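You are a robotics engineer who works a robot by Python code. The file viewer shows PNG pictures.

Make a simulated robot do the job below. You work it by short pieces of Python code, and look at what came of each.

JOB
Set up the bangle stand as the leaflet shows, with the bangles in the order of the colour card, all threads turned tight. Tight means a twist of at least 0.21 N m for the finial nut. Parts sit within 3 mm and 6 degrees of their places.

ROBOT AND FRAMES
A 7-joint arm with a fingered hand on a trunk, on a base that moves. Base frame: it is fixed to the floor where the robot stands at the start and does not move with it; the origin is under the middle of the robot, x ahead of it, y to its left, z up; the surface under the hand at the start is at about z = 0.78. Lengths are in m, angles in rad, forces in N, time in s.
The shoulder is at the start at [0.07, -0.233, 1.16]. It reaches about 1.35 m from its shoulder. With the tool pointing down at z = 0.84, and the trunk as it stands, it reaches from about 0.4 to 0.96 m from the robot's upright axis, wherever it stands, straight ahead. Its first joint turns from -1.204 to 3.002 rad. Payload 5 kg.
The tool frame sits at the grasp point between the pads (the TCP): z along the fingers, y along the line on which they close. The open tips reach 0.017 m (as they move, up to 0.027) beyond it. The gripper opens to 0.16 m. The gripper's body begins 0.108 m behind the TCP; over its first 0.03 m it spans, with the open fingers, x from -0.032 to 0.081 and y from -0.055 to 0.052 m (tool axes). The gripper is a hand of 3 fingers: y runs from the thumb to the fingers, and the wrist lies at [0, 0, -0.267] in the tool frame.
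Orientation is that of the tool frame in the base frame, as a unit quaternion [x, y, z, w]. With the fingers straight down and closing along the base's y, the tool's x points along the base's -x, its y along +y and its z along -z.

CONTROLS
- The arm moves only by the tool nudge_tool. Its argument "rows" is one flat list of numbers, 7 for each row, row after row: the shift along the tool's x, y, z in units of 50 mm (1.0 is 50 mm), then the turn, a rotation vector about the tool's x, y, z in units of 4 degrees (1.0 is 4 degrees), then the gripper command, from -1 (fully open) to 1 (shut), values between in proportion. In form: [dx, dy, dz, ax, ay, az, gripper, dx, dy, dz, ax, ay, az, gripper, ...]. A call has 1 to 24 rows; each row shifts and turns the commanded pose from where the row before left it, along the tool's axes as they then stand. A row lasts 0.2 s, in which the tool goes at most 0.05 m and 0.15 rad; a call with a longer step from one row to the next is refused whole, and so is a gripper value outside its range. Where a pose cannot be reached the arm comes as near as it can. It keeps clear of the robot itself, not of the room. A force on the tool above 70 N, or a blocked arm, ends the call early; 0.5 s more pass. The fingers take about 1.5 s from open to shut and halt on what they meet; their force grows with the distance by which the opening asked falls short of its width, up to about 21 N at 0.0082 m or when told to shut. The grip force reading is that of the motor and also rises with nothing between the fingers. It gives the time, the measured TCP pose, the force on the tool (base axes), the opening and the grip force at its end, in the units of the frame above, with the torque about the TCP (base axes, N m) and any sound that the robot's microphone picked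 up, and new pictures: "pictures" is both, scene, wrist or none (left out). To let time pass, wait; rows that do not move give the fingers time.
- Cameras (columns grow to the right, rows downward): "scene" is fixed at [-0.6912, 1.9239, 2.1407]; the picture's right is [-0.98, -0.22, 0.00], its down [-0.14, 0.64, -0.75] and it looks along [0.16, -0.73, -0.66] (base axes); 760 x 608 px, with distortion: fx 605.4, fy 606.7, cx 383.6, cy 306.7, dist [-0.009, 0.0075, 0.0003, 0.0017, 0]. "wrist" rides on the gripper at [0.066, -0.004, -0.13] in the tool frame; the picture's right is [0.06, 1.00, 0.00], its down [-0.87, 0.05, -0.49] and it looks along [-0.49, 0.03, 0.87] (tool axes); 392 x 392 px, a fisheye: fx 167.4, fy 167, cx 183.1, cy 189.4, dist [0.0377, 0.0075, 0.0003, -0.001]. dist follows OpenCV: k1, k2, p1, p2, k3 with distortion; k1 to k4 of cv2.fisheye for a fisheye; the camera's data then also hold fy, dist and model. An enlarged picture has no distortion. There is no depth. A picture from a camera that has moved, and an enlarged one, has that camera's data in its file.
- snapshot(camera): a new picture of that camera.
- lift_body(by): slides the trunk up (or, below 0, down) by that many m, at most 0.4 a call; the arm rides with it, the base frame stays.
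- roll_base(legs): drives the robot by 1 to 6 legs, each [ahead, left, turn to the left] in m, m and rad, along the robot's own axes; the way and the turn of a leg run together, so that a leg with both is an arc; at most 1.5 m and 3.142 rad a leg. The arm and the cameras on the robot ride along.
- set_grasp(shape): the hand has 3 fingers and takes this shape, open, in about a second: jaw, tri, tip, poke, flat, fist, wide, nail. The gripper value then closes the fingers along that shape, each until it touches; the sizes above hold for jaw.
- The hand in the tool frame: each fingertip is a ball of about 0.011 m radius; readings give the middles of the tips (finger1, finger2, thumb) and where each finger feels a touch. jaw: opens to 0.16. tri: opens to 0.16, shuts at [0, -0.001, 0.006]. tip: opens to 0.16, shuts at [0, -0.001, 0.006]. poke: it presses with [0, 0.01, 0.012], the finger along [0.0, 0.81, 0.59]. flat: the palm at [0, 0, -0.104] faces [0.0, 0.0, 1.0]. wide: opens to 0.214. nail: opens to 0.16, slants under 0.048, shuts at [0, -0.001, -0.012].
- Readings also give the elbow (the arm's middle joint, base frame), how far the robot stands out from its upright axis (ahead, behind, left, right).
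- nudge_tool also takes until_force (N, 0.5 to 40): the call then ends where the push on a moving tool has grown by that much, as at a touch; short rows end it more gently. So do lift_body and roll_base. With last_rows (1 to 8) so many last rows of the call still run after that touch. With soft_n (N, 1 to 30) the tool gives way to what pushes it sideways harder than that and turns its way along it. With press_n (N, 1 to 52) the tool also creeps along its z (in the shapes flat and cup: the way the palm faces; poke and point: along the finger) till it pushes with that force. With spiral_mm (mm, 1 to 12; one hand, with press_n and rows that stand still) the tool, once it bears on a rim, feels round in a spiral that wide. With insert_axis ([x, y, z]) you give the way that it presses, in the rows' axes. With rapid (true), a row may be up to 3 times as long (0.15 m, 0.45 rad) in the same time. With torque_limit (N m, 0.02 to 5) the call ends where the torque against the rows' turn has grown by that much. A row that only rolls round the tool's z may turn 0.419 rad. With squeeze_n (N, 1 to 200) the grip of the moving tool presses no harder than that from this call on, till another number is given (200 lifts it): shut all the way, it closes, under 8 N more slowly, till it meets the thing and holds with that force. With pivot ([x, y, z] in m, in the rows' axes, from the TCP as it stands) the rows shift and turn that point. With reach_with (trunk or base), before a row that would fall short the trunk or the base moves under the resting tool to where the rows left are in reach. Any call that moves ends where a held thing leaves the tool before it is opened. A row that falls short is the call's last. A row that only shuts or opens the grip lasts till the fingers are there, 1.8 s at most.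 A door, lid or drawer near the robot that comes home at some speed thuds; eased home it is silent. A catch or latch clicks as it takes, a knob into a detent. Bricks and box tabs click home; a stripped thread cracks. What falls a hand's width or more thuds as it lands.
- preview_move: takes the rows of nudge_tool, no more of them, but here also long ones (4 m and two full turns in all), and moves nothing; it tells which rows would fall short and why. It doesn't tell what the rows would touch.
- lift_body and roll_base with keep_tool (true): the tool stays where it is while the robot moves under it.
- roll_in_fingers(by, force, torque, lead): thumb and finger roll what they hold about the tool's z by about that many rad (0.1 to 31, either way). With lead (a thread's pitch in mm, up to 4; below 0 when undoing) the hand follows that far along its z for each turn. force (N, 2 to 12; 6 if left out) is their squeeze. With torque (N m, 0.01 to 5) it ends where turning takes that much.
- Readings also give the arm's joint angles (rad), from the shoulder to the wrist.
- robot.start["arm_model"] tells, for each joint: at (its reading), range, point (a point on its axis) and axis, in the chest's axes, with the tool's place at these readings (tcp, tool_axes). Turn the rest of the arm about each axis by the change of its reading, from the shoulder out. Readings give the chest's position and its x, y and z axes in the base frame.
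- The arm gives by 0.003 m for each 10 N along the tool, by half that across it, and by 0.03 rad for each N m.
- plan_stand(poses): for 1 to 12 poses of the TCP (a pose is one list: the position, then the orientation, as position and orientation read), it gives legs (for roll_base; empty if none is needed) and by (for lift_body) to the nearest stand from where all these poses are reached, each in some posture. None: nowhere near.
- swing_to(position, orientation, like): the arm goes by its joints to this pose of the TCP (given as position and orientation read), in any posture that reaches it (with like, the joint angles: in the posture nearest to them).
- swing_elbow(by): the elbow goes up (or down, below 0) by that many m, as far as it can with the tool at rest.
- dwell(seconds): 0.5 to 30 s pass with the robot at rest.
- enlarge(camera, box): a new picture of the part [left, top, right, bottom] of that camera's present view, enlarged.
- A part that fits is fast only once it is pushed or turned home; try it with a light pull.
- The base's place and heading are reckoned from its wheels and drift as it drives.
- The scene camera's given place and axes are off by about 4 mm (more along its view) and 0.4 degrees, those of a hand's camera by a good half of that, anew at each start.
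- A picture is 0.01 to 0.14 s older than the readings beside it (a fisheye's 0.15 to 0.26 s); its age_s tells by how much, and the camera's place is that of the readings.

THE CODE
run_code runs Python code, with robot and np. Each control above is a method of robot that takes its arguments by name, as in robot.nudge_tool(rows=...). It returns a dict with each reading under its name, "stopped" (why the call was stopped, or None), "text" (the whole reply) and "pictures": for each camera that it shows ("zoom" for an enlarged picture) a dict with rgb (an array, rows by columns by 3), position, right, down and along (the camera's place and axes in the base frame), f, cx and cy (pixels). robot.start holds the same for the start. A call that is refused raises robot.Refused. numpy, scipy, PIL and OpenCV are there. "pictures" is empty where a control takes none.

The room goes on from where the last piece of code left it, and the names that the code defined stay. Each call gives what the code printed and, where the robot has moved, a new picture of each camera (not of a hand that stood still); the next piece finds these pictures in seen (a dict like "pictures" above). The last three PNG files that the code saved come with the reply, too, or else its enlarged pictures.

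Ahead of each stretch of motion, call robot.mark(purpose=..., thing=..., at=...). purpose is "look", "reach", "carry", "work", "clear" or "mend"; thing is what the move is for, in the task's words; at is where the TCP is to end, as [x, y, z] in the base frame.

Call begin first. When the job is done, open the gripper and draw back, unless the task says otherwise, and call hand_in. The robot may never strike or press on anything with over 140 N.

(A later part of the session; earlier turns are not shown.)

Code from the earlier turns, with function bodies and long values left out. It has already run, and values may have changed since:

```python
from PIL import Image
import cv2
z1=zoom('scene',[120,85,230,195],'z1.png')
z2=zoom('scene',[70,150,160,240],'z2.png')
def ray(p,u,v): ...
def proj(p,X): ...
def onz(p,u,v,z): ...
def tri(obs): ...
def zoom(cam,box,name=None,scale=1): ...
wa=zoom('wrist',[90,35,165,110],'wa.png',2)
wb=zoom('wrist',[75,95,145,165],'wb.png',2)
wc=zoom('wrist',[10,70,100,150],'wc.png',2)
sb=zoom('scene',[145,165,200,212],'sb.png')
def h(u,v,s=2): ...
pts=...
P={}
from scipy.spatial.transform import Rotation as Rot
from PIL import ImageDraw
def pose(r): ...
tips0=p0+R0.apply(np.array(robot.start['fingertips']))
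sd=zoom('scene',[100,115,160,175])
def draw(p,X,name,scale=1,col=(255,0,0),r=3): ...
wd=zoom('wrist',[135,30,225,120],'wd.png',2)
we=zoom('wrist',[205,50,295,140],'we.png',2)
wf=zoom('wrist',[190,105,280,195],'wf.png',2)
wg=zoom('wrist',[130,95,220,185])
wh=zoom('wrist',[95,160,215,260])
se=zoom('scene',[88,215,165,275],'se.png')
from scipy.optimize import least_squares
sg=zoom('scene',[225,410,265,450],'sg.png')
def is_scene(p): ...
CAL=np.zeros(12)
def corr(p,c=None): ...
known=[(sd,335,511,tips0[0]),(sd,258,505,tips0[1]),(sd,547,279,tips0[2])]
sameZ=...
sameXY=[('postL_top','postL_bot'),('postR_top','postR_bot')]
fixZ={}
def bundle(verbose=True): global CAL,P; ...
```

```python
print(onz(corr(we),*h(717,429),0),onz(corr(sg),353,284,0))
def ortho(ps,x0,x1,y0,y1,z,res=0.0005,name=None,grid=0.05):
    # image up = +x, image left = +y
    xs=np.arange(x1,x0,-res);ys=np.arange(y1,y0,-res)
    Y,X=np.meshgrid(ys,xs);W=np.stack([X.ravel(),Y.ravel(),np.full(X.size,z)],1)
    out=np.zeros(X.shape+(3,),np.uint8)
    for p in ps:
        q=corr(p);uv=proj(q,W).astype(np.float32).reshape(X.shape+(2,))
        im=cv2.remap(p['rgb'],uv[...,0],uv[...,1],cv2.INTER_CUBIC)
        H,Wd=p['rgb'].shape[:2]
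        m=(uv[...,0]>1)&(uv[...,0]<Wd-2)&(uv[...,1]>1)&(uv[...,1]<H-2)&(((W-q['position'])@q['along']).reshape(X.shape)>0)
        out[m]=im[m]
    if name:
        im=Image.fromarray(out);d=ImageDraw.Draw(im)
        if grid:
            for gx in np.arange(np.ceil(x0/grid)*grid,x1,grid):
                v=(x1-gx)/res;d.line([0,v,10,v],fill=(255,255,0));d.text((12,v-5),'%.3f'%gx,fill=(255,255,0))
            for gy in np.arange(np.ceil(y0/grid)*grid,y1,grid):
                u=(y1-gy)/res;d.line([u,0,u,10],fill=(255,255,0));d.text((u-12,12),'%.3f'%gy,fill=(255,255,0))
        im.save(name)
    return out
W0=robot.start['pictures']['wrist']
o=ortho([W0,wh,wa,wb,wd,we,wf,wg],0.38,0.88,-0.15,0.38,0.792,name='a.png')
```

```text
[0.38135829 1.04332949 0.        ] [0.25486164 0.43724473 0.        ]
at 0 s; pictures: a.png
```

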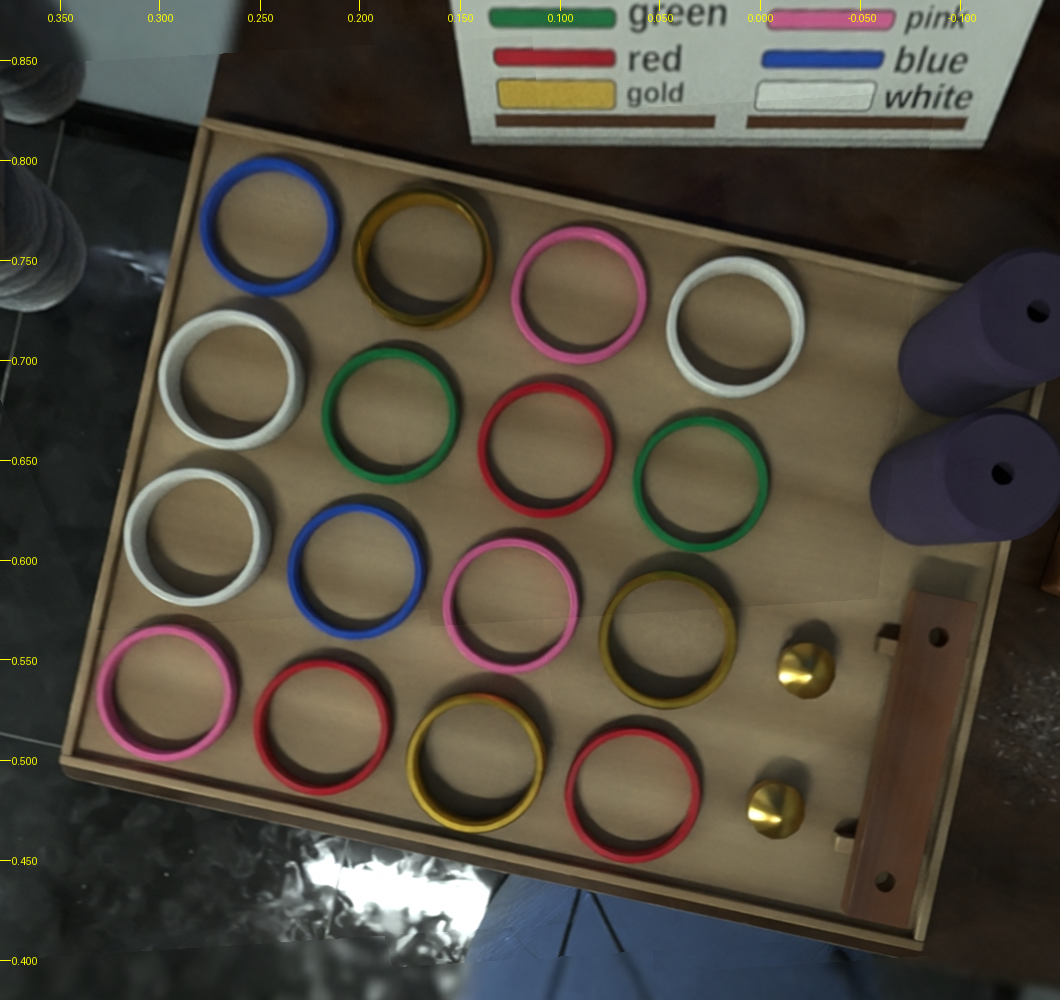

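```python
o=ortho([wb],0.595,0.735,-0.135,-0.04,0.8794,res=0.0002,name='a.png',grid=0.02)
# side views in the scene camera: vertical plane facing the camera
def side(p,C,w,z0,z1,res=0.0002,name=None,grid=0.01):
    q=corr(p);d=np.array(C[:2])-q['position'][:2];d/=np.linalg.norm(d);e=np.array([d[1],-d[0],0])
    ss=np.arange(-w,w,res);zs=np.arange(z1,z0,-res);S,Z=np.meshgrid(ss,zs)
    W=np.array([C[0],C[1],0])+S.reshape(-1,1)*e+Z.reshape(-1,1)*[0,0,1]
    uv=proj(q,W).astype(np.float32).reshape(S.shape+(2,))
    out=cv2.remap(p['rgb'],uv[...,0],uv[...,1],cv2.INTER_CUBIC)
    out=(255*(out/255.)**0.65).astype(np.uint8)
    im=Image.fromarray(out);dr=ImageDraw.Draw(im)
    for g in np.arange(np.ceil(z0/grid)*grid,z1,grid):
        v=(z1-g)/res;dr.line([0,v,10,v],fill=(255,255,0));dr.text((12,v-5),'%.3f'%g,fill=(255,255,0))
    for g in np.arange(-np.floor(w/grid)*grid,w,grid):
        u=(g+w)/res;dr.line([u,0,u,10],fill=(255,255,0));dr.text((u-6,12),'%d'%round(g*1e3),fill=(255,255,0))
    if name: im.save(name)
    return im,e
def szoom(C,half=0.06,name=None):
    uv=proj(corr(robot.start['pictures']['scene']),C)[0];k=605*half/np.linalg.norm(np.array(C)-[-.69,1.92,2.14])
    return zoom('scene',[uv[0]-k*1.25,uv[1]-k,uv[0]+k*1.25,uv[1]+k],name)
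s1=szoom(P['postL_top']-[0,0,.04],0.08)
side(s1,P['postL_top'],0.03,0.79,0.93,name='b.png')
s2=szoom(P['nut_far']-[0,0,.01],0.04)
side(s2,P['nut_far'],0.03,0.77,0.82,res=0.0001,name='c.png',grid=0.005)
for nm,uv in dict(bl=(275,540),br=(626,363),tr=(430,42)).items(): print(nm,onz(corr(z1),*uv,0.783))
print('leaflet br',tri([(corr(z1),626,363),(corr(wc),*h(203,683))]))
print('leaflet tr',onz(corr(z1),430,42,1.0))
```

```text
bl [ 0.81243039 -0.21484159  0.783     ]
br [ 0.66229543 -0.56805612  0.783     ]
tr [ 1.16438981 -1.20731947  0.783     ]
leaflet br (array([ 0.65851954, -0.56153148,  0.78701345]), [0.0004, 0.0004])
leaflet tr [ 0.86793869 -0.7071909   1.        ]
at 0 s; pictures: a.png, b.png, c.png
```

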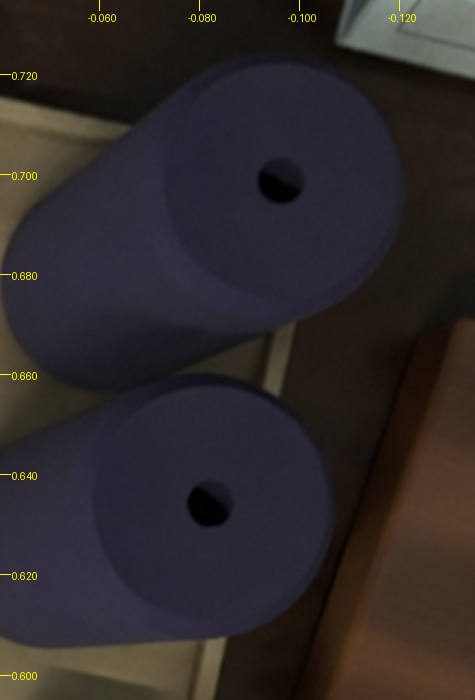

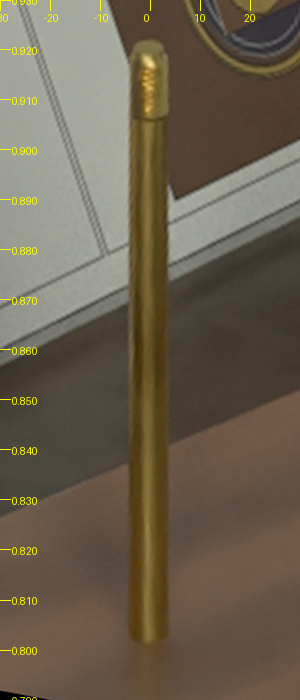

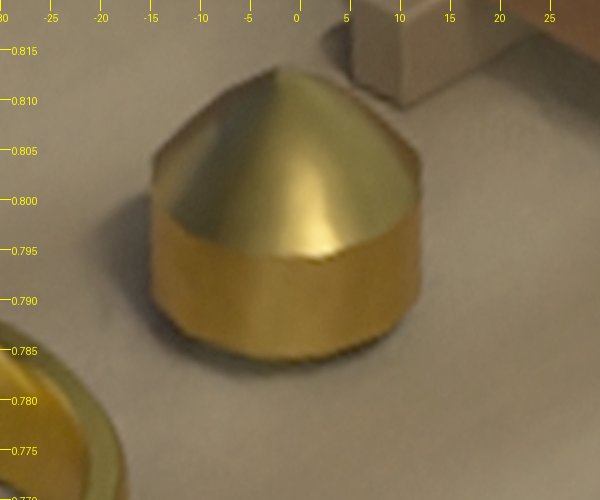

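```python
RD=Rot.from_quat([0,1,0,0])
def RY(psi): return Rot.from_euler('z',psi,degrees=True)*RD
def G(w): return float(np.clip(1-2*w/0.16,-1,1))
last=robot.start; gcur=-1.0
def cur(): return pose(last)
def yaw_of(R): 
    y=R.apply([0,1,0]);return np.degrees(np.arctan2(-y[0],y[1]))
def plan(wps,vmax=0.046,acc=0.016,vend=0.004,v0=0.006,start=None,g0=None):
    """wps: dicts p,R(optional, reached at that waypoint),g (set from start of that leg),r (corner radius),v (max step on that leg)"""
    p,R=start or cur();g=gcur if g0 is None else g0
    Ps=[p];Rs=[R];Gs=[];Vs=[];rad=[0]
    for w in wps:
        Ps.append(np.array(w['p'],float));Rs.append(w.get('R',Rs[-1]));g=w.get('g',g);Gs.append(g);Vs.append(w.get('v',vmax));rad.append(w.get('r',0.03))
    n=len(wps);L=[max(np.linalg.norm(Ps[i+1]-Ps[i]),1e-6) for i in range(n)]
    S=np.concatenate([[0],np.cumsum(L)])
    rr=[0]+[min(rad[i],L[i-1]*(.95 if i==1 else .5),L[i]*(.95 if i==n-1 else .5)) for i in range(1,n)]+[0]
    def lin(s):
        i=min(max(np.searchsorted(S,s,side='right')-1,0),n-1);t=(s-S[i])/L[i]
        return i,t,Ps[i]+(Ps[i+1]-Ps[i])*t
    def at(s):
        i,t,q=lin(s)
        for j in range(1,n):
            if rr[j]>0 and abs(s-S[j])<rr[j]:
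                a=lin(S[j]-rr[j])[2];b=lin(S[j]+rr[j])[2];u=(s-S[j]+rr[j])/(2*rr[j])
                q=(1-u)**2*a+2*u*(1-u)*Ps[j]+u*u*b
        return q,Rs[i]*Rot.from_rotvec((Rs[i].inv()*Rs[i+1]).as_rotvec()*t),Gs[i],i
    ss=np.linspace(0,S[-1],400);ds=ss[1]
    vl=np.zeros(400)
    for k,s in enumerate(ss):
        i=lin(s)[0];ang=(Rs[i].inv()*Rs[i+1]).magnitude()
        vl[k]=min(Vs[i],0.142*L[i]/max(ang,1e-9))
    v=vl.copy();v[0]=min(v[0],v0);v[-1]=min(v[-1],vend)
    for k in range(1,400): v[k]=min(v[k],np.sqrt(v[k-1]**2+2*acc*ds))
    for k in range(398,-1,-1): v[k]=min(v[k],np.sqrt(v[k+1]**2+2*acc*ds))
    T=np.concatenate([[0],np.cumsum(ds/((v[1:]+v[:-1])/2))]);N=max(int(np.ceil(T[-1])),1)
    return [at(s)[:3] for s in np.interp(np.arange(1,N+1)*T[-1]/N,T,ss)]
def torows(path,start=None):
    p,R=start or cur();rows=[]
    for q,Q,g in path:
        rows+=list(R.inv().apply(q-p)/0.05)+list(np.degrees((R.inv()*Q).as_rotvec())/4)+[g];p,R=q,Q
    return [float(x) for x in rows]
def note(r,short=True):
    global last
    last=r;p,R=pose(r);tz=R.apply([0,0,1])
    print('t%.1f'%r['time'],'p',p.round(4),'yaw %.1f'%yaw_of(R),'tilt',np.degrees(tz[:2]).round(2),'F',r['ft_force'],'T',r['ft_torque'],'open',r['opening'],'gf',r['grasp_force'],'stop',r['stopped'])
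    extra=[l for l in r['text'].split('\n') if not l.startswith(('time','position','orientation','ft_','opening','grasp_force','shape','fingertips','joint angles','elbow','trunk','robot x','stands out','chest'))]
    if extra: print('   ',' | '.join(extra))
    return r
def send(rows,**kw):
    global gcur
    r=robot.nudge_tool(rows=rows,**kw);gcur=rows[-1];return note(r)
def go(wps,plan_kw={},extra=[],**kw):
    rows=torows(plan(wps,**plan_kw))+extra
    assert len(rows)<=24*7,len(rows)/7
    return send(rows,**kw)
def still(g,n=1): return [0,0,0,0,0,0,g]*n
def prev(wps,**kw):
    rows=torows(plan(wps,**kw));print(len(rows)//7,'rows:',robot.preview_move(rows=rows)['text'])
rn=P['rollnear'];rf=P['rollfar']
wps=[dict(p=[rn[0],rn[1]+0.01,1.0],R=RY(-12.5),g=G(0.078),r=0.06),dict(p=[rn[0],rn[1],0.925])]
prev(wps)
for nm,pp,ps in [('postR',[0.578,-0.335,1.0],-12.5),('postR low',[0.578,-0.335,0.82],32),('postR low',[0.578,-0.335,0.82],71),('blue',[0.767,0.245,0.80],32),('blue',[0.767,0.245,0.80],122),('red',[0.48,0.063,0.80],-57),('pink',[0.53,0.297,0.80],122),('bar',[0.50,-0.07,0.81],-12.5)]:
    p,R=cur();rows=torows([(np.array(pp),RY(ps),-1)])
    print(nm,ps,robot.preview_move(rows=rows)['text'])
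```

```text
8 rows: every row is in reach
fingertips at the last pose, as now bent (base frame): [[0.638, 0.01, 0.919], [0.667, 0.004, 0.919], [0.613, -0.171, 0.921]]
postR -12.5 every row is in reach
fingertips at the last pose, as now bent (base frame): [[0.581, -0.243, 0.994], [0.611, -0.249, 0.994], [0.557, -0.424, 0.996]]
postR low 32 every row is in reach
fingertips at the last pose, as now bent (base frame): [[0.516, -0.266, 0.814], [0.542, -0.25, 0.814], [0.626, -0.412, 0.816]]
postR low 71 every row is in reach
fingertips at the last pose, as now bent (base frame): [[0.487, -0.319, 0.814], [0.497, -0.29, 0.814], [0.664, -0.364, 0.817]]
blue 32 every row is in reach
fingertips at the last pose, as now bent (base frame): [[0.706, 0.314, 0.794], [0.731, 0.33, 0.795], [0.815, 0.168, 0.797]]
blue 122 every row is in reach
fingertips at the last pose, as now bent (base frame): [[0.698, 0.186, 0.794], [0.682, 0.211, 0.794], [0.844, 0.295, 0.797]]
red -57 every row is in reach
fingertips at the last pose, as now bent (base frame): [[0.546, 0.126, 0.794], [0.563, 0.1, 0.794], [0.402, 0.014, 0.796]]
pink 122 every row is in reach
fingertips at the last pose, as now bent (base frame): [[0.461, 0.238, 0.794], [0.445, 0.263, 0.794], [0.607, 0.347, 0.796]]
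bar -12.5 every row is in reach
fingertips at the last pose, as now bent (base frame): [[0.504, 0.022, 0.804], [0.533, 0.016, 0.804], [0.479, -0.159, 0.806]]
at 0 s; pictures: scene, wrist
```

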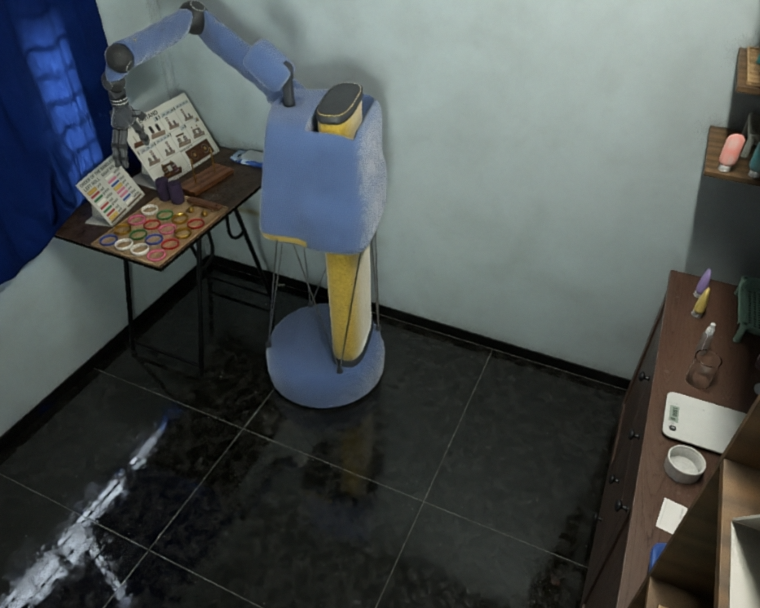

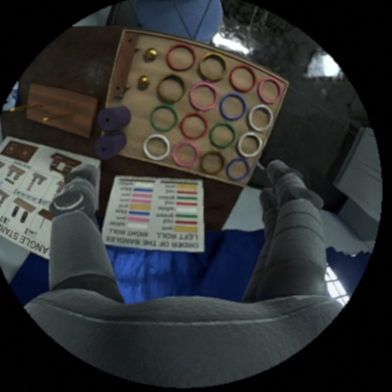

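```python
robot.mark(purpose='reach',thing='near roll',at=[float(rn[0]),float(rn[1]),0.85])
r=go(wps)
print(r['fingertips'],r['joint angles'])
def wzoom(C,half=0.04,name=None,scale=2):
    W=robot.snapshot(camera='wrist')['pictures']['wrist'];q=corr(W)
    uv=proj(q,C)[0];k=167*half/np.linalg.norm(np.array(C)-q['position']);k=max(k,20)
    b=np.array([uv[0]-k,uv[1]-k,uv[0]+k,uv[1]+k]);b=np.clip(b,0,391)
    return zoom('wrist',b,name,scale)
a1=wzoom((rn+rf)/2,0.075,'a.png')
a2=wzoom(P['postL_top']*0.5+P['postR_top']*0.5-[0,0,0.05],0.11,'b.png')
s3=szoom([rn[0],rn[1],0.97],0.12,'c.png')
```

```text
t2.9 p [ 0.6336 -0.0814  0.9255] yaw -12.6 tilt [0.25 0.2 ] F [0.6, -0.3, -0.4] T [0.0, -0.01, -0.01] open 0.0782 gf 0.1 stop None
    joints allow a turn about the tool's z of: [1.222, -4.887]
[[0.0148, 0.0487, 0.0061], [-0.0154, 0.0488, 0.0055], [-0.0001, -0.0515, 0.0047]] [2.155, 0.494, -2.03, 2.119, -1.168, 0.344, 1.796]
at 3 s; pictures: scene, wrist, a.png, b.png, c.png
```

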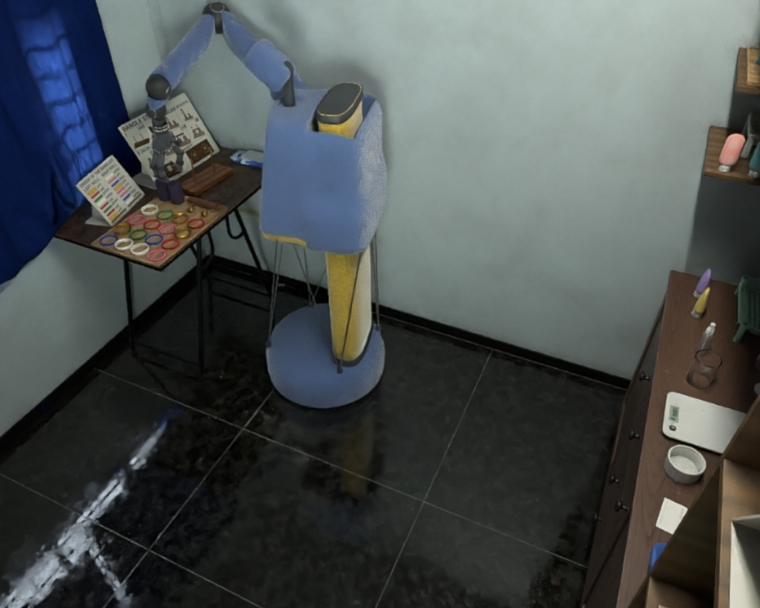

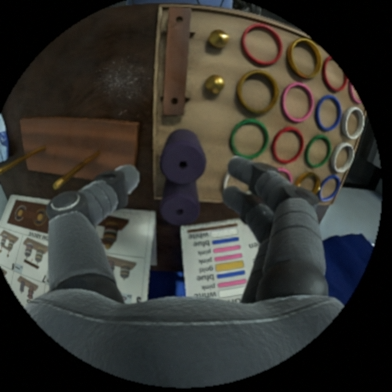

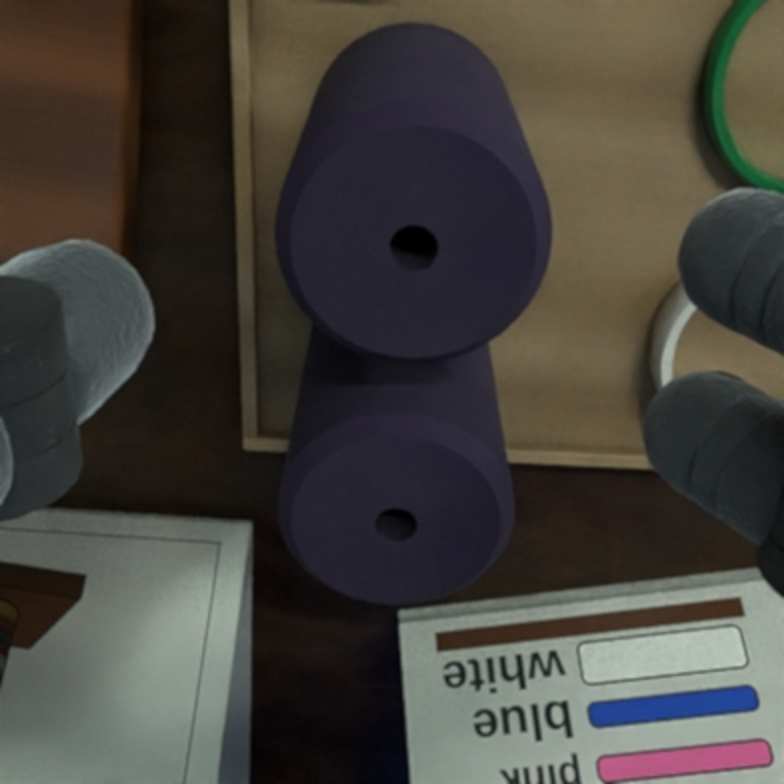

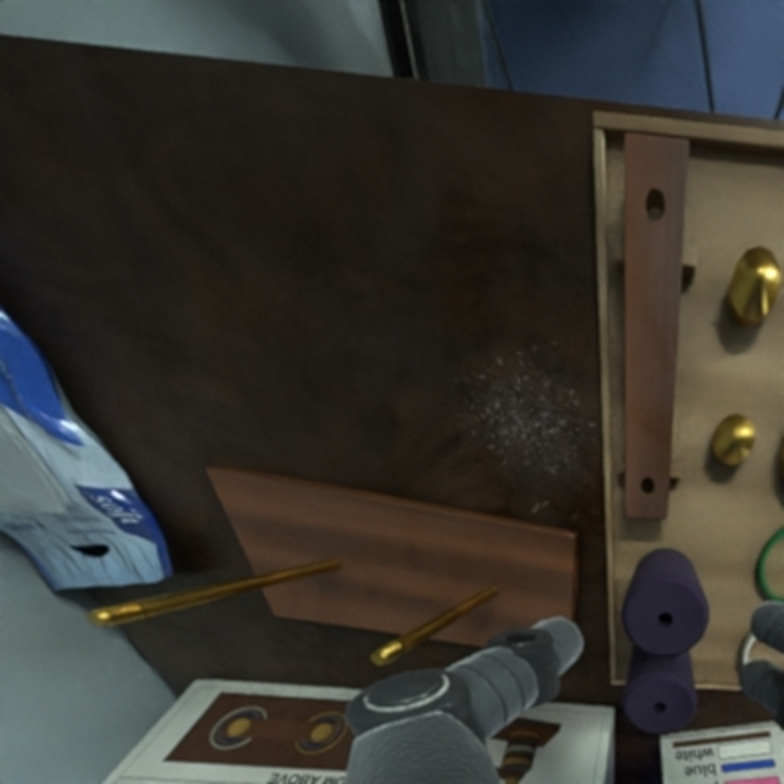

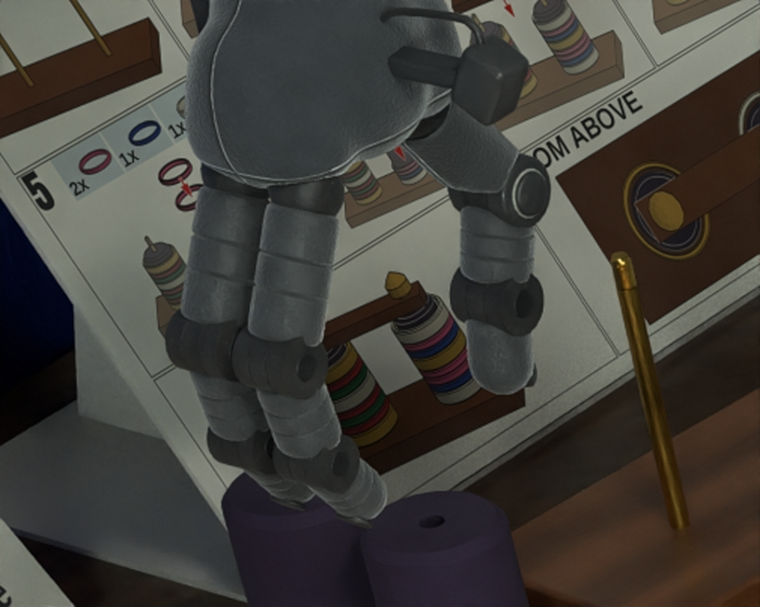

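```python
a3=wzoom(P['postL_top']-[0,0,0.04],0.06,'a.png')
a4=wzoom(P['postR_top']-[0,0,0.04],0.06,'b.png')
a5=wzoom([0.51,-0.04,0.80],0.09,'c.png')
a6=wzoom([0.56,0.08,0.79],0.11);a7=wzoom([0.67,0.08,0.79],0.11)
```

```text
at 3 s; pictures: a.png, b.png, c.png
```

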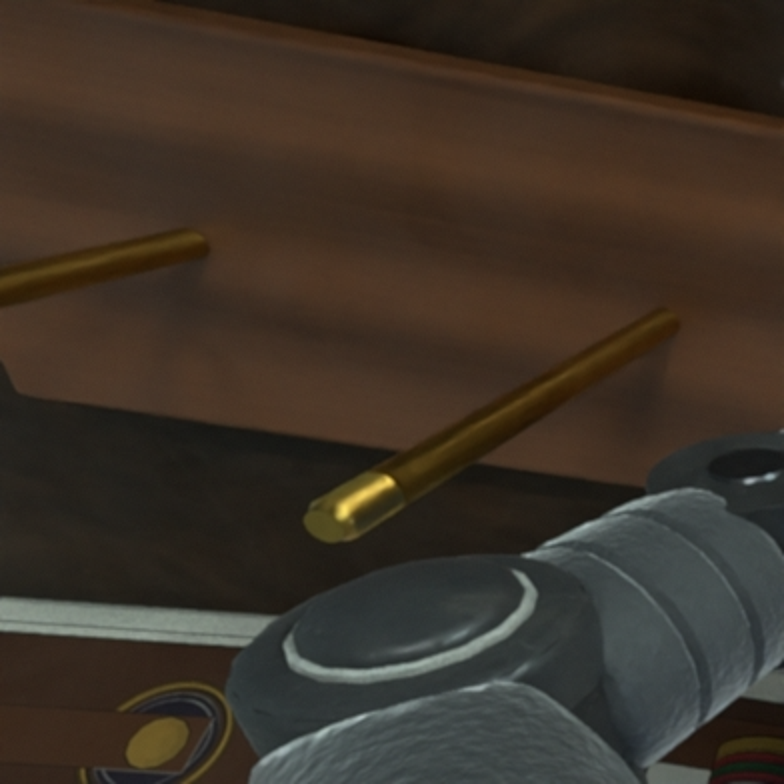

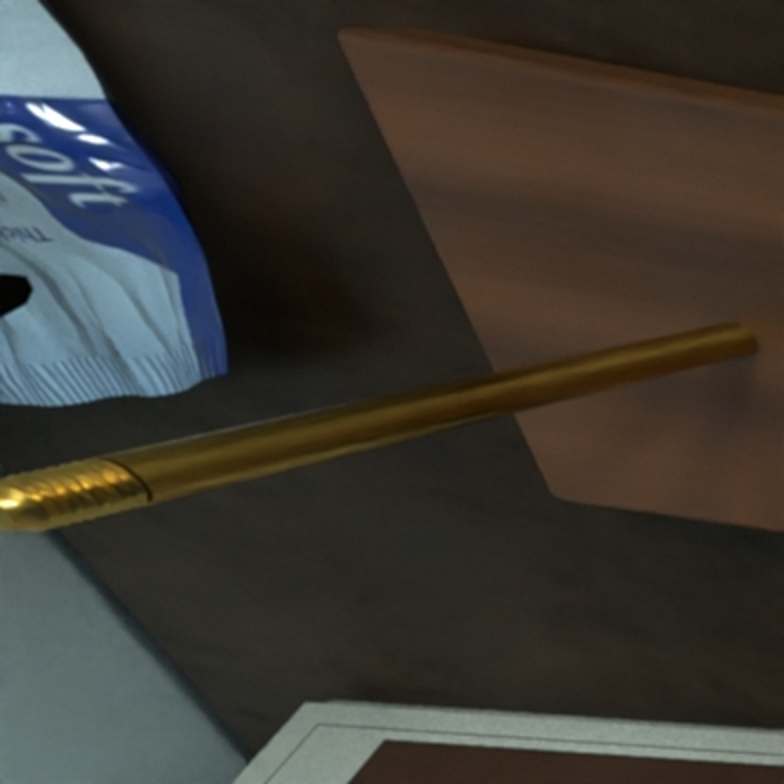

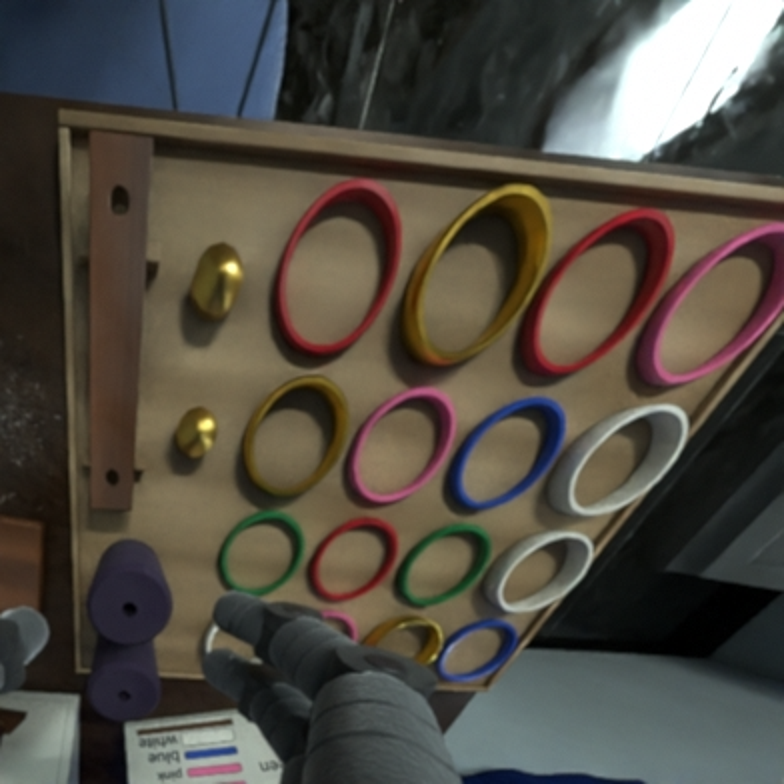

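```python
pts['rollnear'].append((a1,*h(413.5,247.5)));pts['rollfar'].append((a1,*h(395.5,524.5)))
pts['postL_top'].append((a3,*h(326,526)));pts['postL_bot'].append((a3,*h(667,321)));pts['postR_bot'].append((a3,*h(194,242)))
pts['postR_top'].append((a2,*h(97,617)))
pts['barhole_near'].append((a5,*h(120,199)));pts['barhole_far'].append((a5,*h(112.5,477)))
pts['tray_corner'].append((a5,*h(59,109)));pts['tray_fl'].append((a5,*h(488,688)))
pts['c4'].append((a1,*h(663,655)))
pts['base_corner_nr'].append((a4,*h(340,33)))
pts.pop('base_corner_nl');sameZ=[s for s in sameZ if 'base_corner_nl' not in s]
p1,R1=cur();tips1=p1+R1.apply(np.array(last['fingertips']))
bundle()
print(np.linalg.norm(P['barhole_near']-P['barhole_far']),np.linalg.norm(P['postL_top']-P['postR_top']))
def circ(C,r,n=36,axis=None):
    t=np.linspace(0,2*np.pi,n,endpoint=False);return np.array(C)+r*np.stack([np.cos(t),np.sin(t),0*t],1)
def sil(p,C,r,n=24):
    d=C-p['position'];d/=np.linalg.norm(d);a=np.cross(d,[1,0,0]);a/=np.linalg.norm(a);b=np.cross(d,a)
    t=np.linspace(0,2*np.pi,n,endpoint=False)[:,None];return C+r*(a*np.cos(t)+b*np.sin(t))
q=corr(a1);draw(q,np.vstack([sil(q,t,0.011) for t in tips1]+[circ(P['rollnear']-[0,0,.003],0.025)]),'a.png',2,r=1)
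q=corr(s3);draw(q,np.vstack([sil(q,t,0.011) for t in tips1]),'b.png',1,r=1)
```

```text
barhole_near [ 0.448  -0.0548  0.8121] [0.3, 0.7, 0.4]
barhole_far [ 0.5644 -0.0803  0.8121] [0.4, 0.5, 0.1]
nut_near [ 0.478  -0.0037  0.8141] [0.6, 0.8]
nut_far [ 0.5462 -0.0197  0.814 ] [0.3, 0.5]
rollnear [ 0.6352 -0.0799  0.8813] [0.3, 0.5, 0.4]
rollfar [ 0.6993 -0.0939  0.8814] [0.4, 0.4, 0.5]
postL_top [ 0.6178 -0.2187  0.9219] [0.8, 0.5, 0.6]
postR_top [ 0.5791 -0.3315  0.9217] [0.6, 0.5, 0.6]
postL_bot [ 0.6179 -0.2186  0.8054] [0.5, 0.6, 0.3]
postR_bot [ 0.5793 -0.3314  0.8052] [0.2, 0.5, 0.1]
base_corner_nr [ 0.508  -0.3733  0.8045] [1.1, 0.6, 1.0]
base_corner_fr [ 0.607  -0.4056  0.8065] [0.2, 0.5]
tray_corner [ 0.4078 -0.0787  0.7941] [0.3, 0.7, 0.6]
speck [ 0.5654 -0.1703  0.7837] [0.2, 0.6]
speck2 [ 0.5754 -0.1438  0.7834] [0.8, 0.9]
tray_nl [0.5002 0.35   0.7932] [0.5, 0.8]
tray_fl [0.8184 0.2794 0.7942] [0.7, 0.7, 1.3]
c1 [0.8868 0.1006 0.9134] [0.3, 0.6]
c2 [ 0.8863 -0.0234  0.9132] [0.2, 0.5]
c3 [0.8249 0.1018 0.8084] [0.2, 0.4]
c4 [ 0.8246 -0.0218  0.8086] [0.7, 0.4, 0.6]
known [ 0.1 -0.5  0.1]
known [ 0.8 -0.1  0.4]
known [-0.5 -0.2 -1.1]
cal [0.42 0.28 0.21] [-1.2 -3.3 17.2] [-0.14  0.38  0.06] [0.2 0.8 0.9] 23.86454853032211
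0.11915595293414287 0.1192096509889807
at 3 s; pictures: a.png, b.png
```

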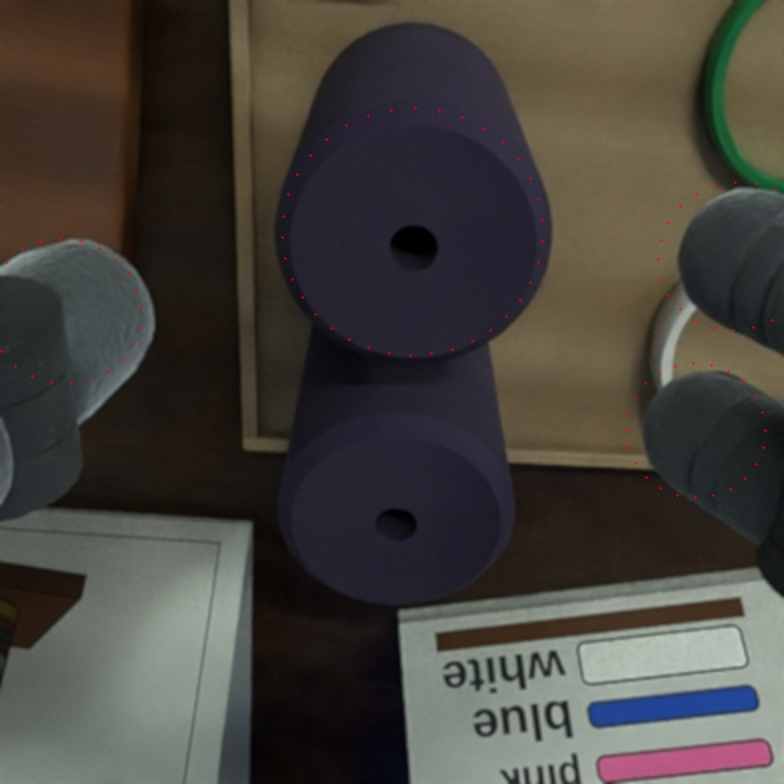

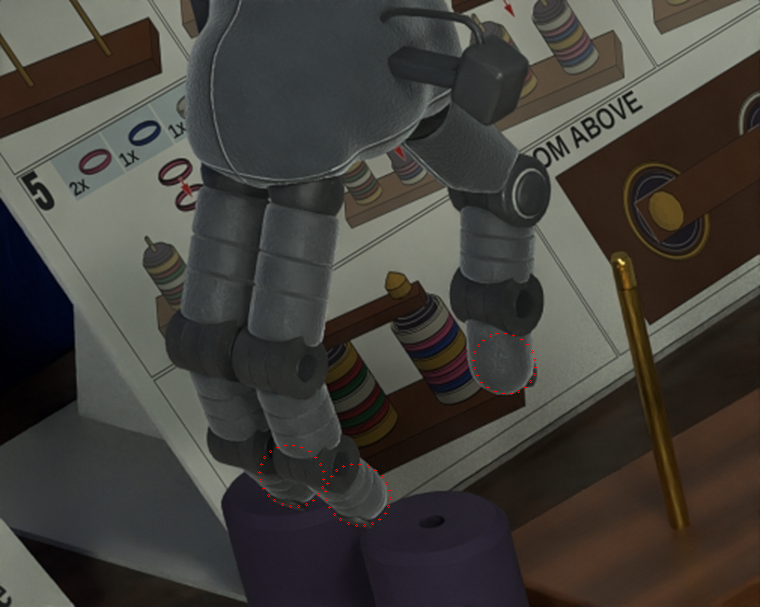

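```python
rn=P['rollnear'];rf=P['rollfar']
Rg=RY(-12.5)
tg=np.array([rn[0],rn[1],0.842])+Rg.apply([0,-0.0012,0])
r=go([dict(p=tg,R=Rg,v=0.03)],extra=still(1.0,1),squeeze_n=15)
print(r['text'])
b1=wzoom([rn[0],rn[1],0.87],0.05,'a.png')
s4=szoom([rn[0],rn[1],0.85],0.08,'b.png')
```

```text
t5.9 p [ 0.6354 -0.0812  0.8414] yaw -12.5 tilt [-0.2   0.25] F [0.1, -0.6, -0.3] T [0.01, 0.0, -0.02] open 0.0459 gf 14.5 stop None
    touch: [[0.0135, 0.0248, 0.0053], [-0.0132, 0.0259, 0.0058], [-0.0009, -0.0247, 0.0046]] | joints allow a turn about the tool's z of: [1.222, -4.887]
time: 5.9
position: [0.6354, -0.0812, 0.8414]
orientation: [0.109, 0.994, 0.002, -0.002]
ft_force: [0.1, -0.6, -0.3]
ft_torque: [0.01, 0.0, -0.02]
opening: 0.0459
grasp_force: 14.5
shape: jaw
fingertips: [[0.0151, 0.0337, 0.0061], [-0.0144, 0.034, 0.0062], [-0.0001, -0.0335, 0.0047]]
touch: [[0.0135, 0.0248, 0.0053], [-0.0132, 0.0259, 0.0058], [-0.0009, -0.0247, 0.0046]]
joint angles: [2.037, 0.475, -2.079, 2.11, -1.122, 0.211, 1.796]
elbow: [0.5363, -0.4603, 1.3759]
joints allow a turn about the tool's z of: [1.222, -4.887]
trunk travel left (down, up): [-0.55, 0.39]
robot x, y, heading: [-0.0017, 0.0019, 0.004]
stands out: [0.681, 0.28, 0.28, 0.557]
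chest position: [0.005, -0.0036, 1.1616]
chest axes: [[1.0, 0.0, -0.0045], [0.0, 1.0, 0.0031], [0.0045, -0.0031, 1.0]]
at 6 s; pictures: scene, wrist, a.png, b.png
```

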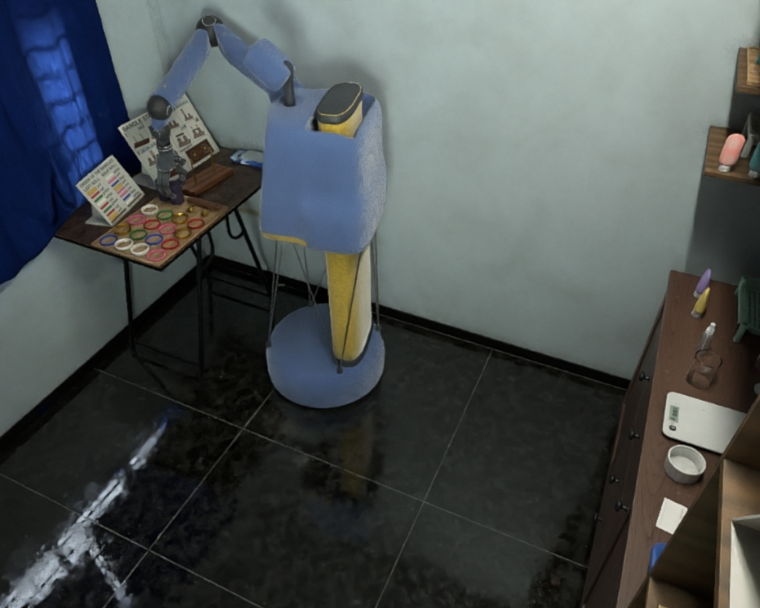

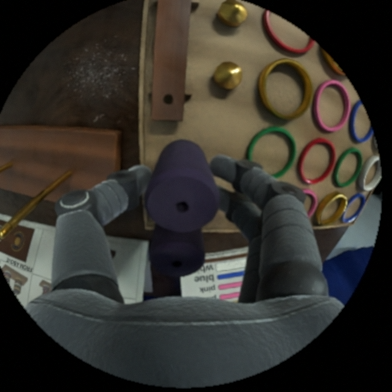

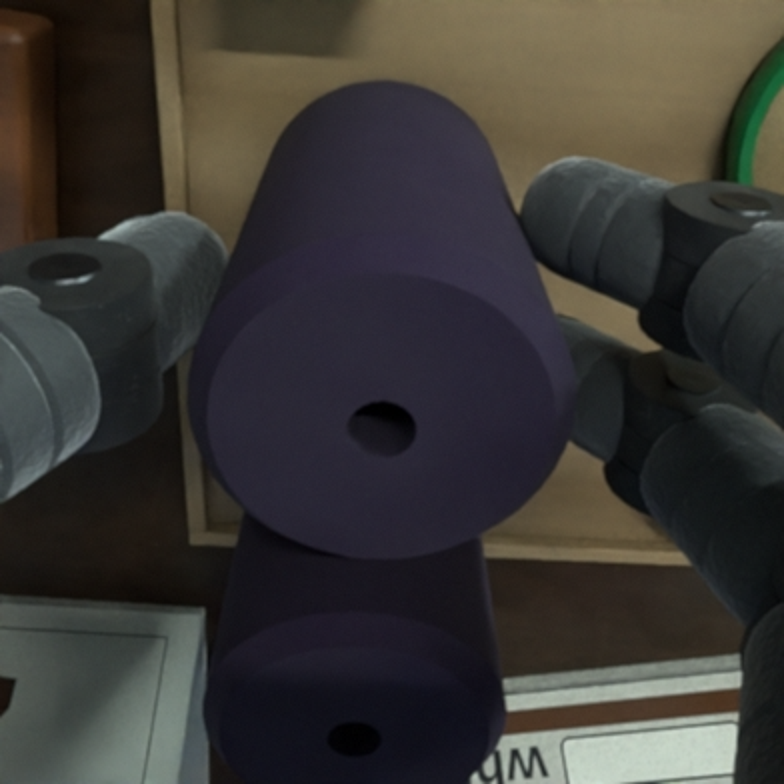

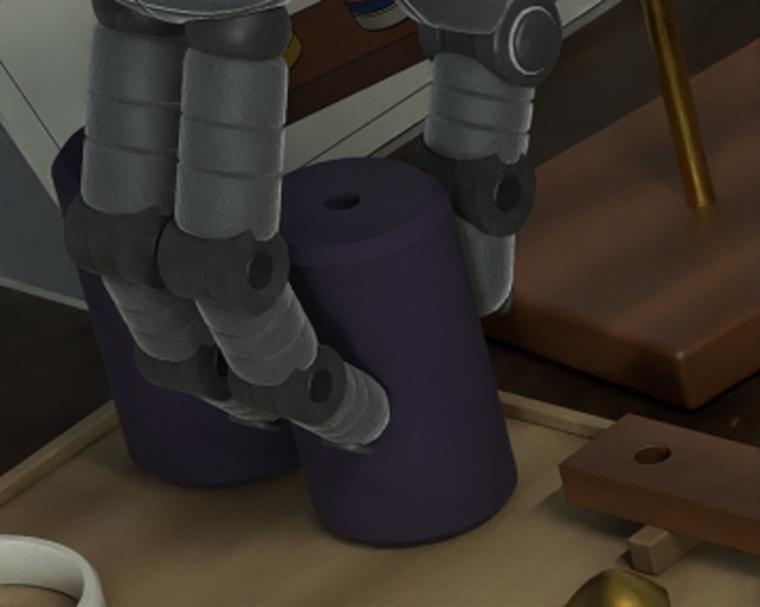

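```python
pts['rollfar'].append((b1,*h(354.5,739)))
X,e=tri([(corr(b1),*h(381.5,428.5)),(corr(s4),342,201.5)]);print(X,e,P['rollnear'])
p2,R2=cur();print('in tool',R2.inv().apply(X-p2))
print('scene shift', onz(corr(s4),342,201.5,P['rollnear'][2])-onz(corr(sb),394.5,228,P['rollnear'][2]))
def cyl(top,bot,r,ch=0.003):
    top=np.array(top);bot=np.array(bot);a=(top-bot)/np.linalg.norm(top-bot)
    u=np.cross(a,[0,1,0]);u/=np.linalg.norm(u);v=np.cross(a,u);t=np.linspace(0,2*np.pi,48,endpoint=False)[:,None]
    c=u*np.cos(t)+v*np.sin(t)
    return np.vstack([top+(r-ch)*c,top-a*ch+r*c,bot+a*ch+r*c,top+0.0046*c[::4]])
bot=np.array([X[0],X[1],0.7865])
draw(corr(b1),cyl(X,bot,0.026),'a.png',2,r=1);draw(corr(s4),cyl(X,bot,0.026),'b.png',1,r=1)
b2=wzoom([0.55,-0.05,0.81],0.07,'c.png')
```

```text
[ 0.63854054 -0.08157319  0.87786267] [0.0005, 0.0005] [ 0.63517698 -0.0798932   0.88129631]
in tool [-0.00298587  0.00044537 -0.03647485]
scene shift [ 9.00140741e-04  2.97784092e-03 -2.22044605e-16]
at 6 s; pictures: a.png, b.png, c.png
```

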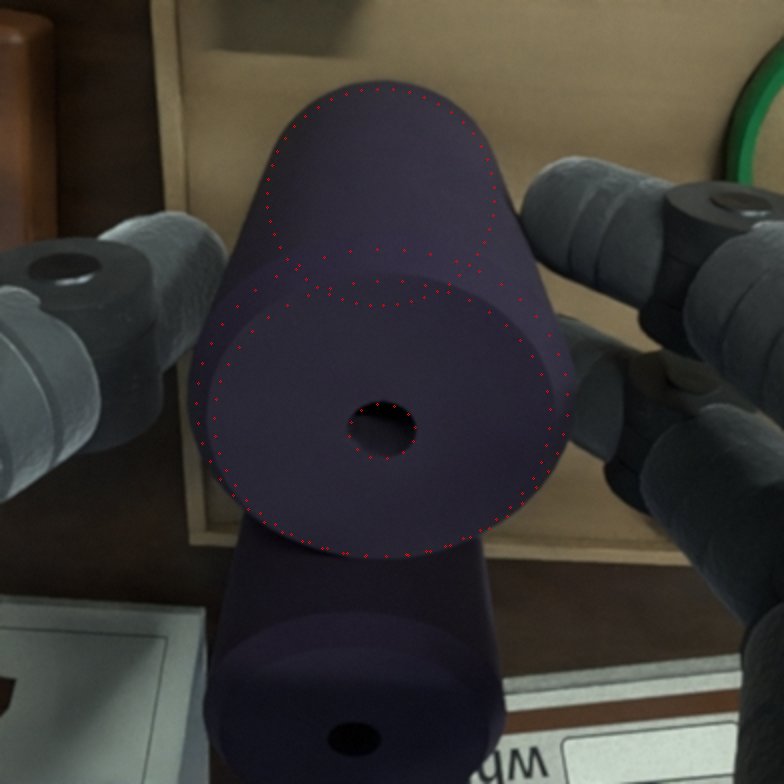

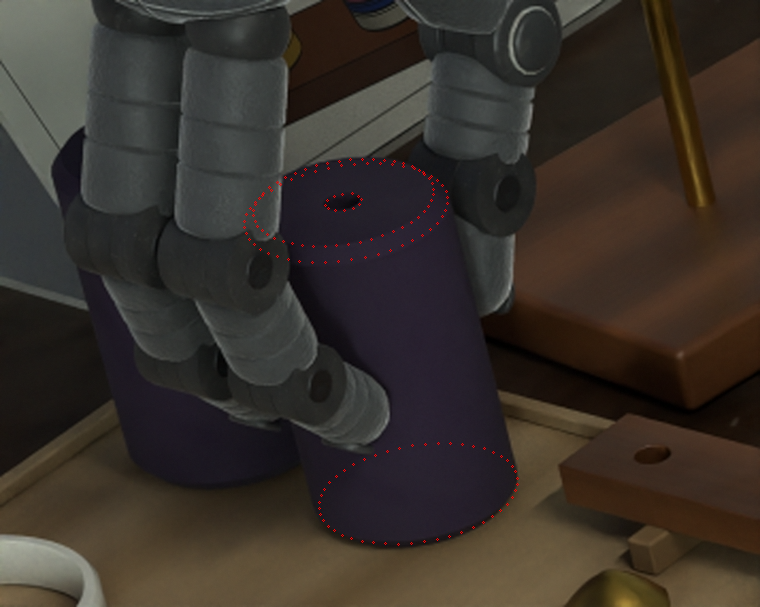

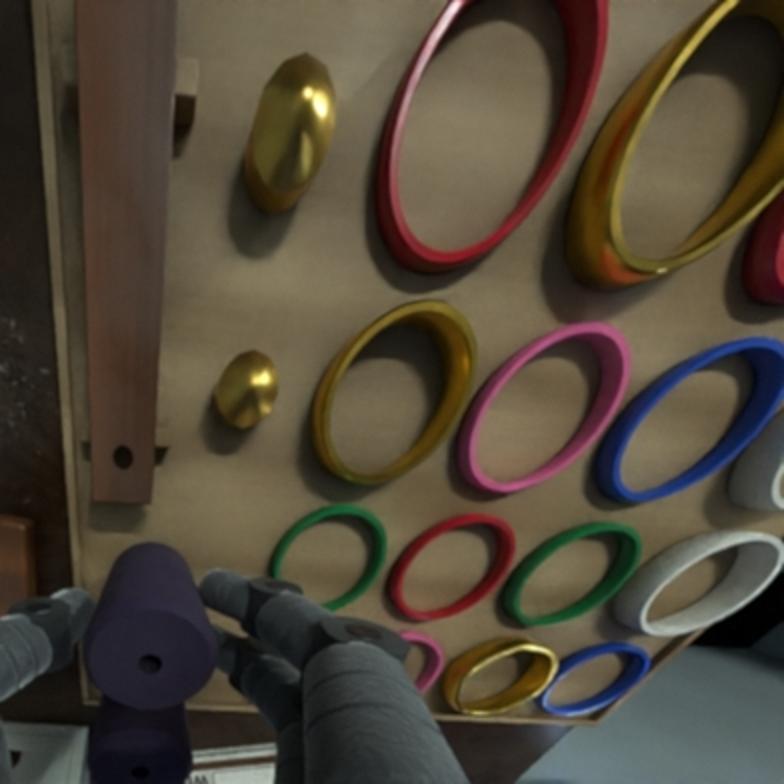

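```python
pts['barhole_far'].append((b2,*h(122.5,456.5)))
pts['roll_held']=[(b1,*h(381.5,428.5)),(s4,342,201.5)]
sameZ.append(('roll_held','rollfar'))
known+= [(s3,503,363,tips1[2])]
bundle()
print('in tool',R2.inv().apply(P['roll_held']-p2))
print(np.linalg.norm(P['barhole_near']-P['barhole_far']),np.linalg.norm(P['postL_top']-P['postR_top']))
tips2=p2+R2.apply(np.array(last['fingertips']))
X=P['roll_held'];bot=np.array([X[0],X[1],0.785])
q=corr(b1);draw(q,np.vstack([cyl(X,bot,0.027)]+[sil(q,t,0.01) for t in tips2]),'a.png',2,r=1)
q=corr(s4);draw(q,np.vstack([cyl(X,bot,0.027)]+[sil(q,t,0.01) for t in tips2]),'b.png',1,r=1)
b3=wzoom(P['postL_top']-[0,0,0.03],0.05,'c.png')
```

```text
barhole_near [ 0.4481 -0.0553  0.8114] [0.4, 0.6, 0.4]
barhole_far [ 0.565  -0.0815  0.8112] [0.6, 0.5, 1.0, 1.9]
nut_near [ 0.4782 -0.0043  0.8134] [0.7, 0.8]
nut_far [ 0.5464 -0.0204  0.8133] [0.4, 0.5]
rollnear [ 0.6356 -0.0806  0.8803] [0.4, 0.5, 0.6]
rollfar [ 0.7001 -0.0953  0.88  ] [0.6, 0.5, 1.2, 1.1]
postL_top [ 0.6181 -0.2197  0.9213] [0.8, 0.5, 0.6]
postR_top [ 0.5793 -0.3328  0.9211] [0.6, 0.6, 0.6]
postL_bot [ 0.6182 -0.2196  0.8046] [0.4, 0.7, 0.4]
postR_bot [ 0.5795 -0.3328  0.8045] [0.2, 0.5, 0.1]
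base_corner_nr [ 0.508  -0.3746  0.8038] [1.0, 0.6, 0.9]
base_corner_fr [ 0.6073 -0.4074  0.8056] [0.3, 0.5]
tray_corner [ 0.4079 -0.0792  0.7933] [0.5, 0.6, 0.7]
speck [ 0.5657 -0.1713  0.7829] [0.2, 0.6]
speck2 [ 0.5757 -0.1447  0.7826] [0.8, 1.0]
tray_nl [0.5007 0.3496 0.7924] [0.6, 0.9]
tray_fl [0.819  0.2789 0.7934] [0.7, 0.9, 1.5]
c1 [0.8873 0.1002 0.9131] [0.3, 0.6]
c2 [ 0.8868 -0.024   0.9129] [0.2, 0.5]
c3 [0.8255 0.1012 0.808 ] [0.2, 0.5]
c4 [ 0.825  -0.0223  0.8082] [0.7, 0.4, 0.7]
roll_held [ 0.6376 -0.081   0.8792] [0.8, 1.0]
known [ 0.1 -0.5  0.1]
known [ 0.8 -0.1  0.4]
known [-0.3 -0.1 -1.1]
known [-0.1 -0.4 -0.4]
cal [0.42 0.3  0.24] [-1.4 -2.3 14.9] [-0.17  0.29  0.04] [0.3 0.8 1.2] 33.48337079781764
in tool [-0.00188876  0.00080681 -0.03783305]
0.11977252514467274 0.11961092044514772
at 6 s; pictures: a.png, b.png, c.png
```

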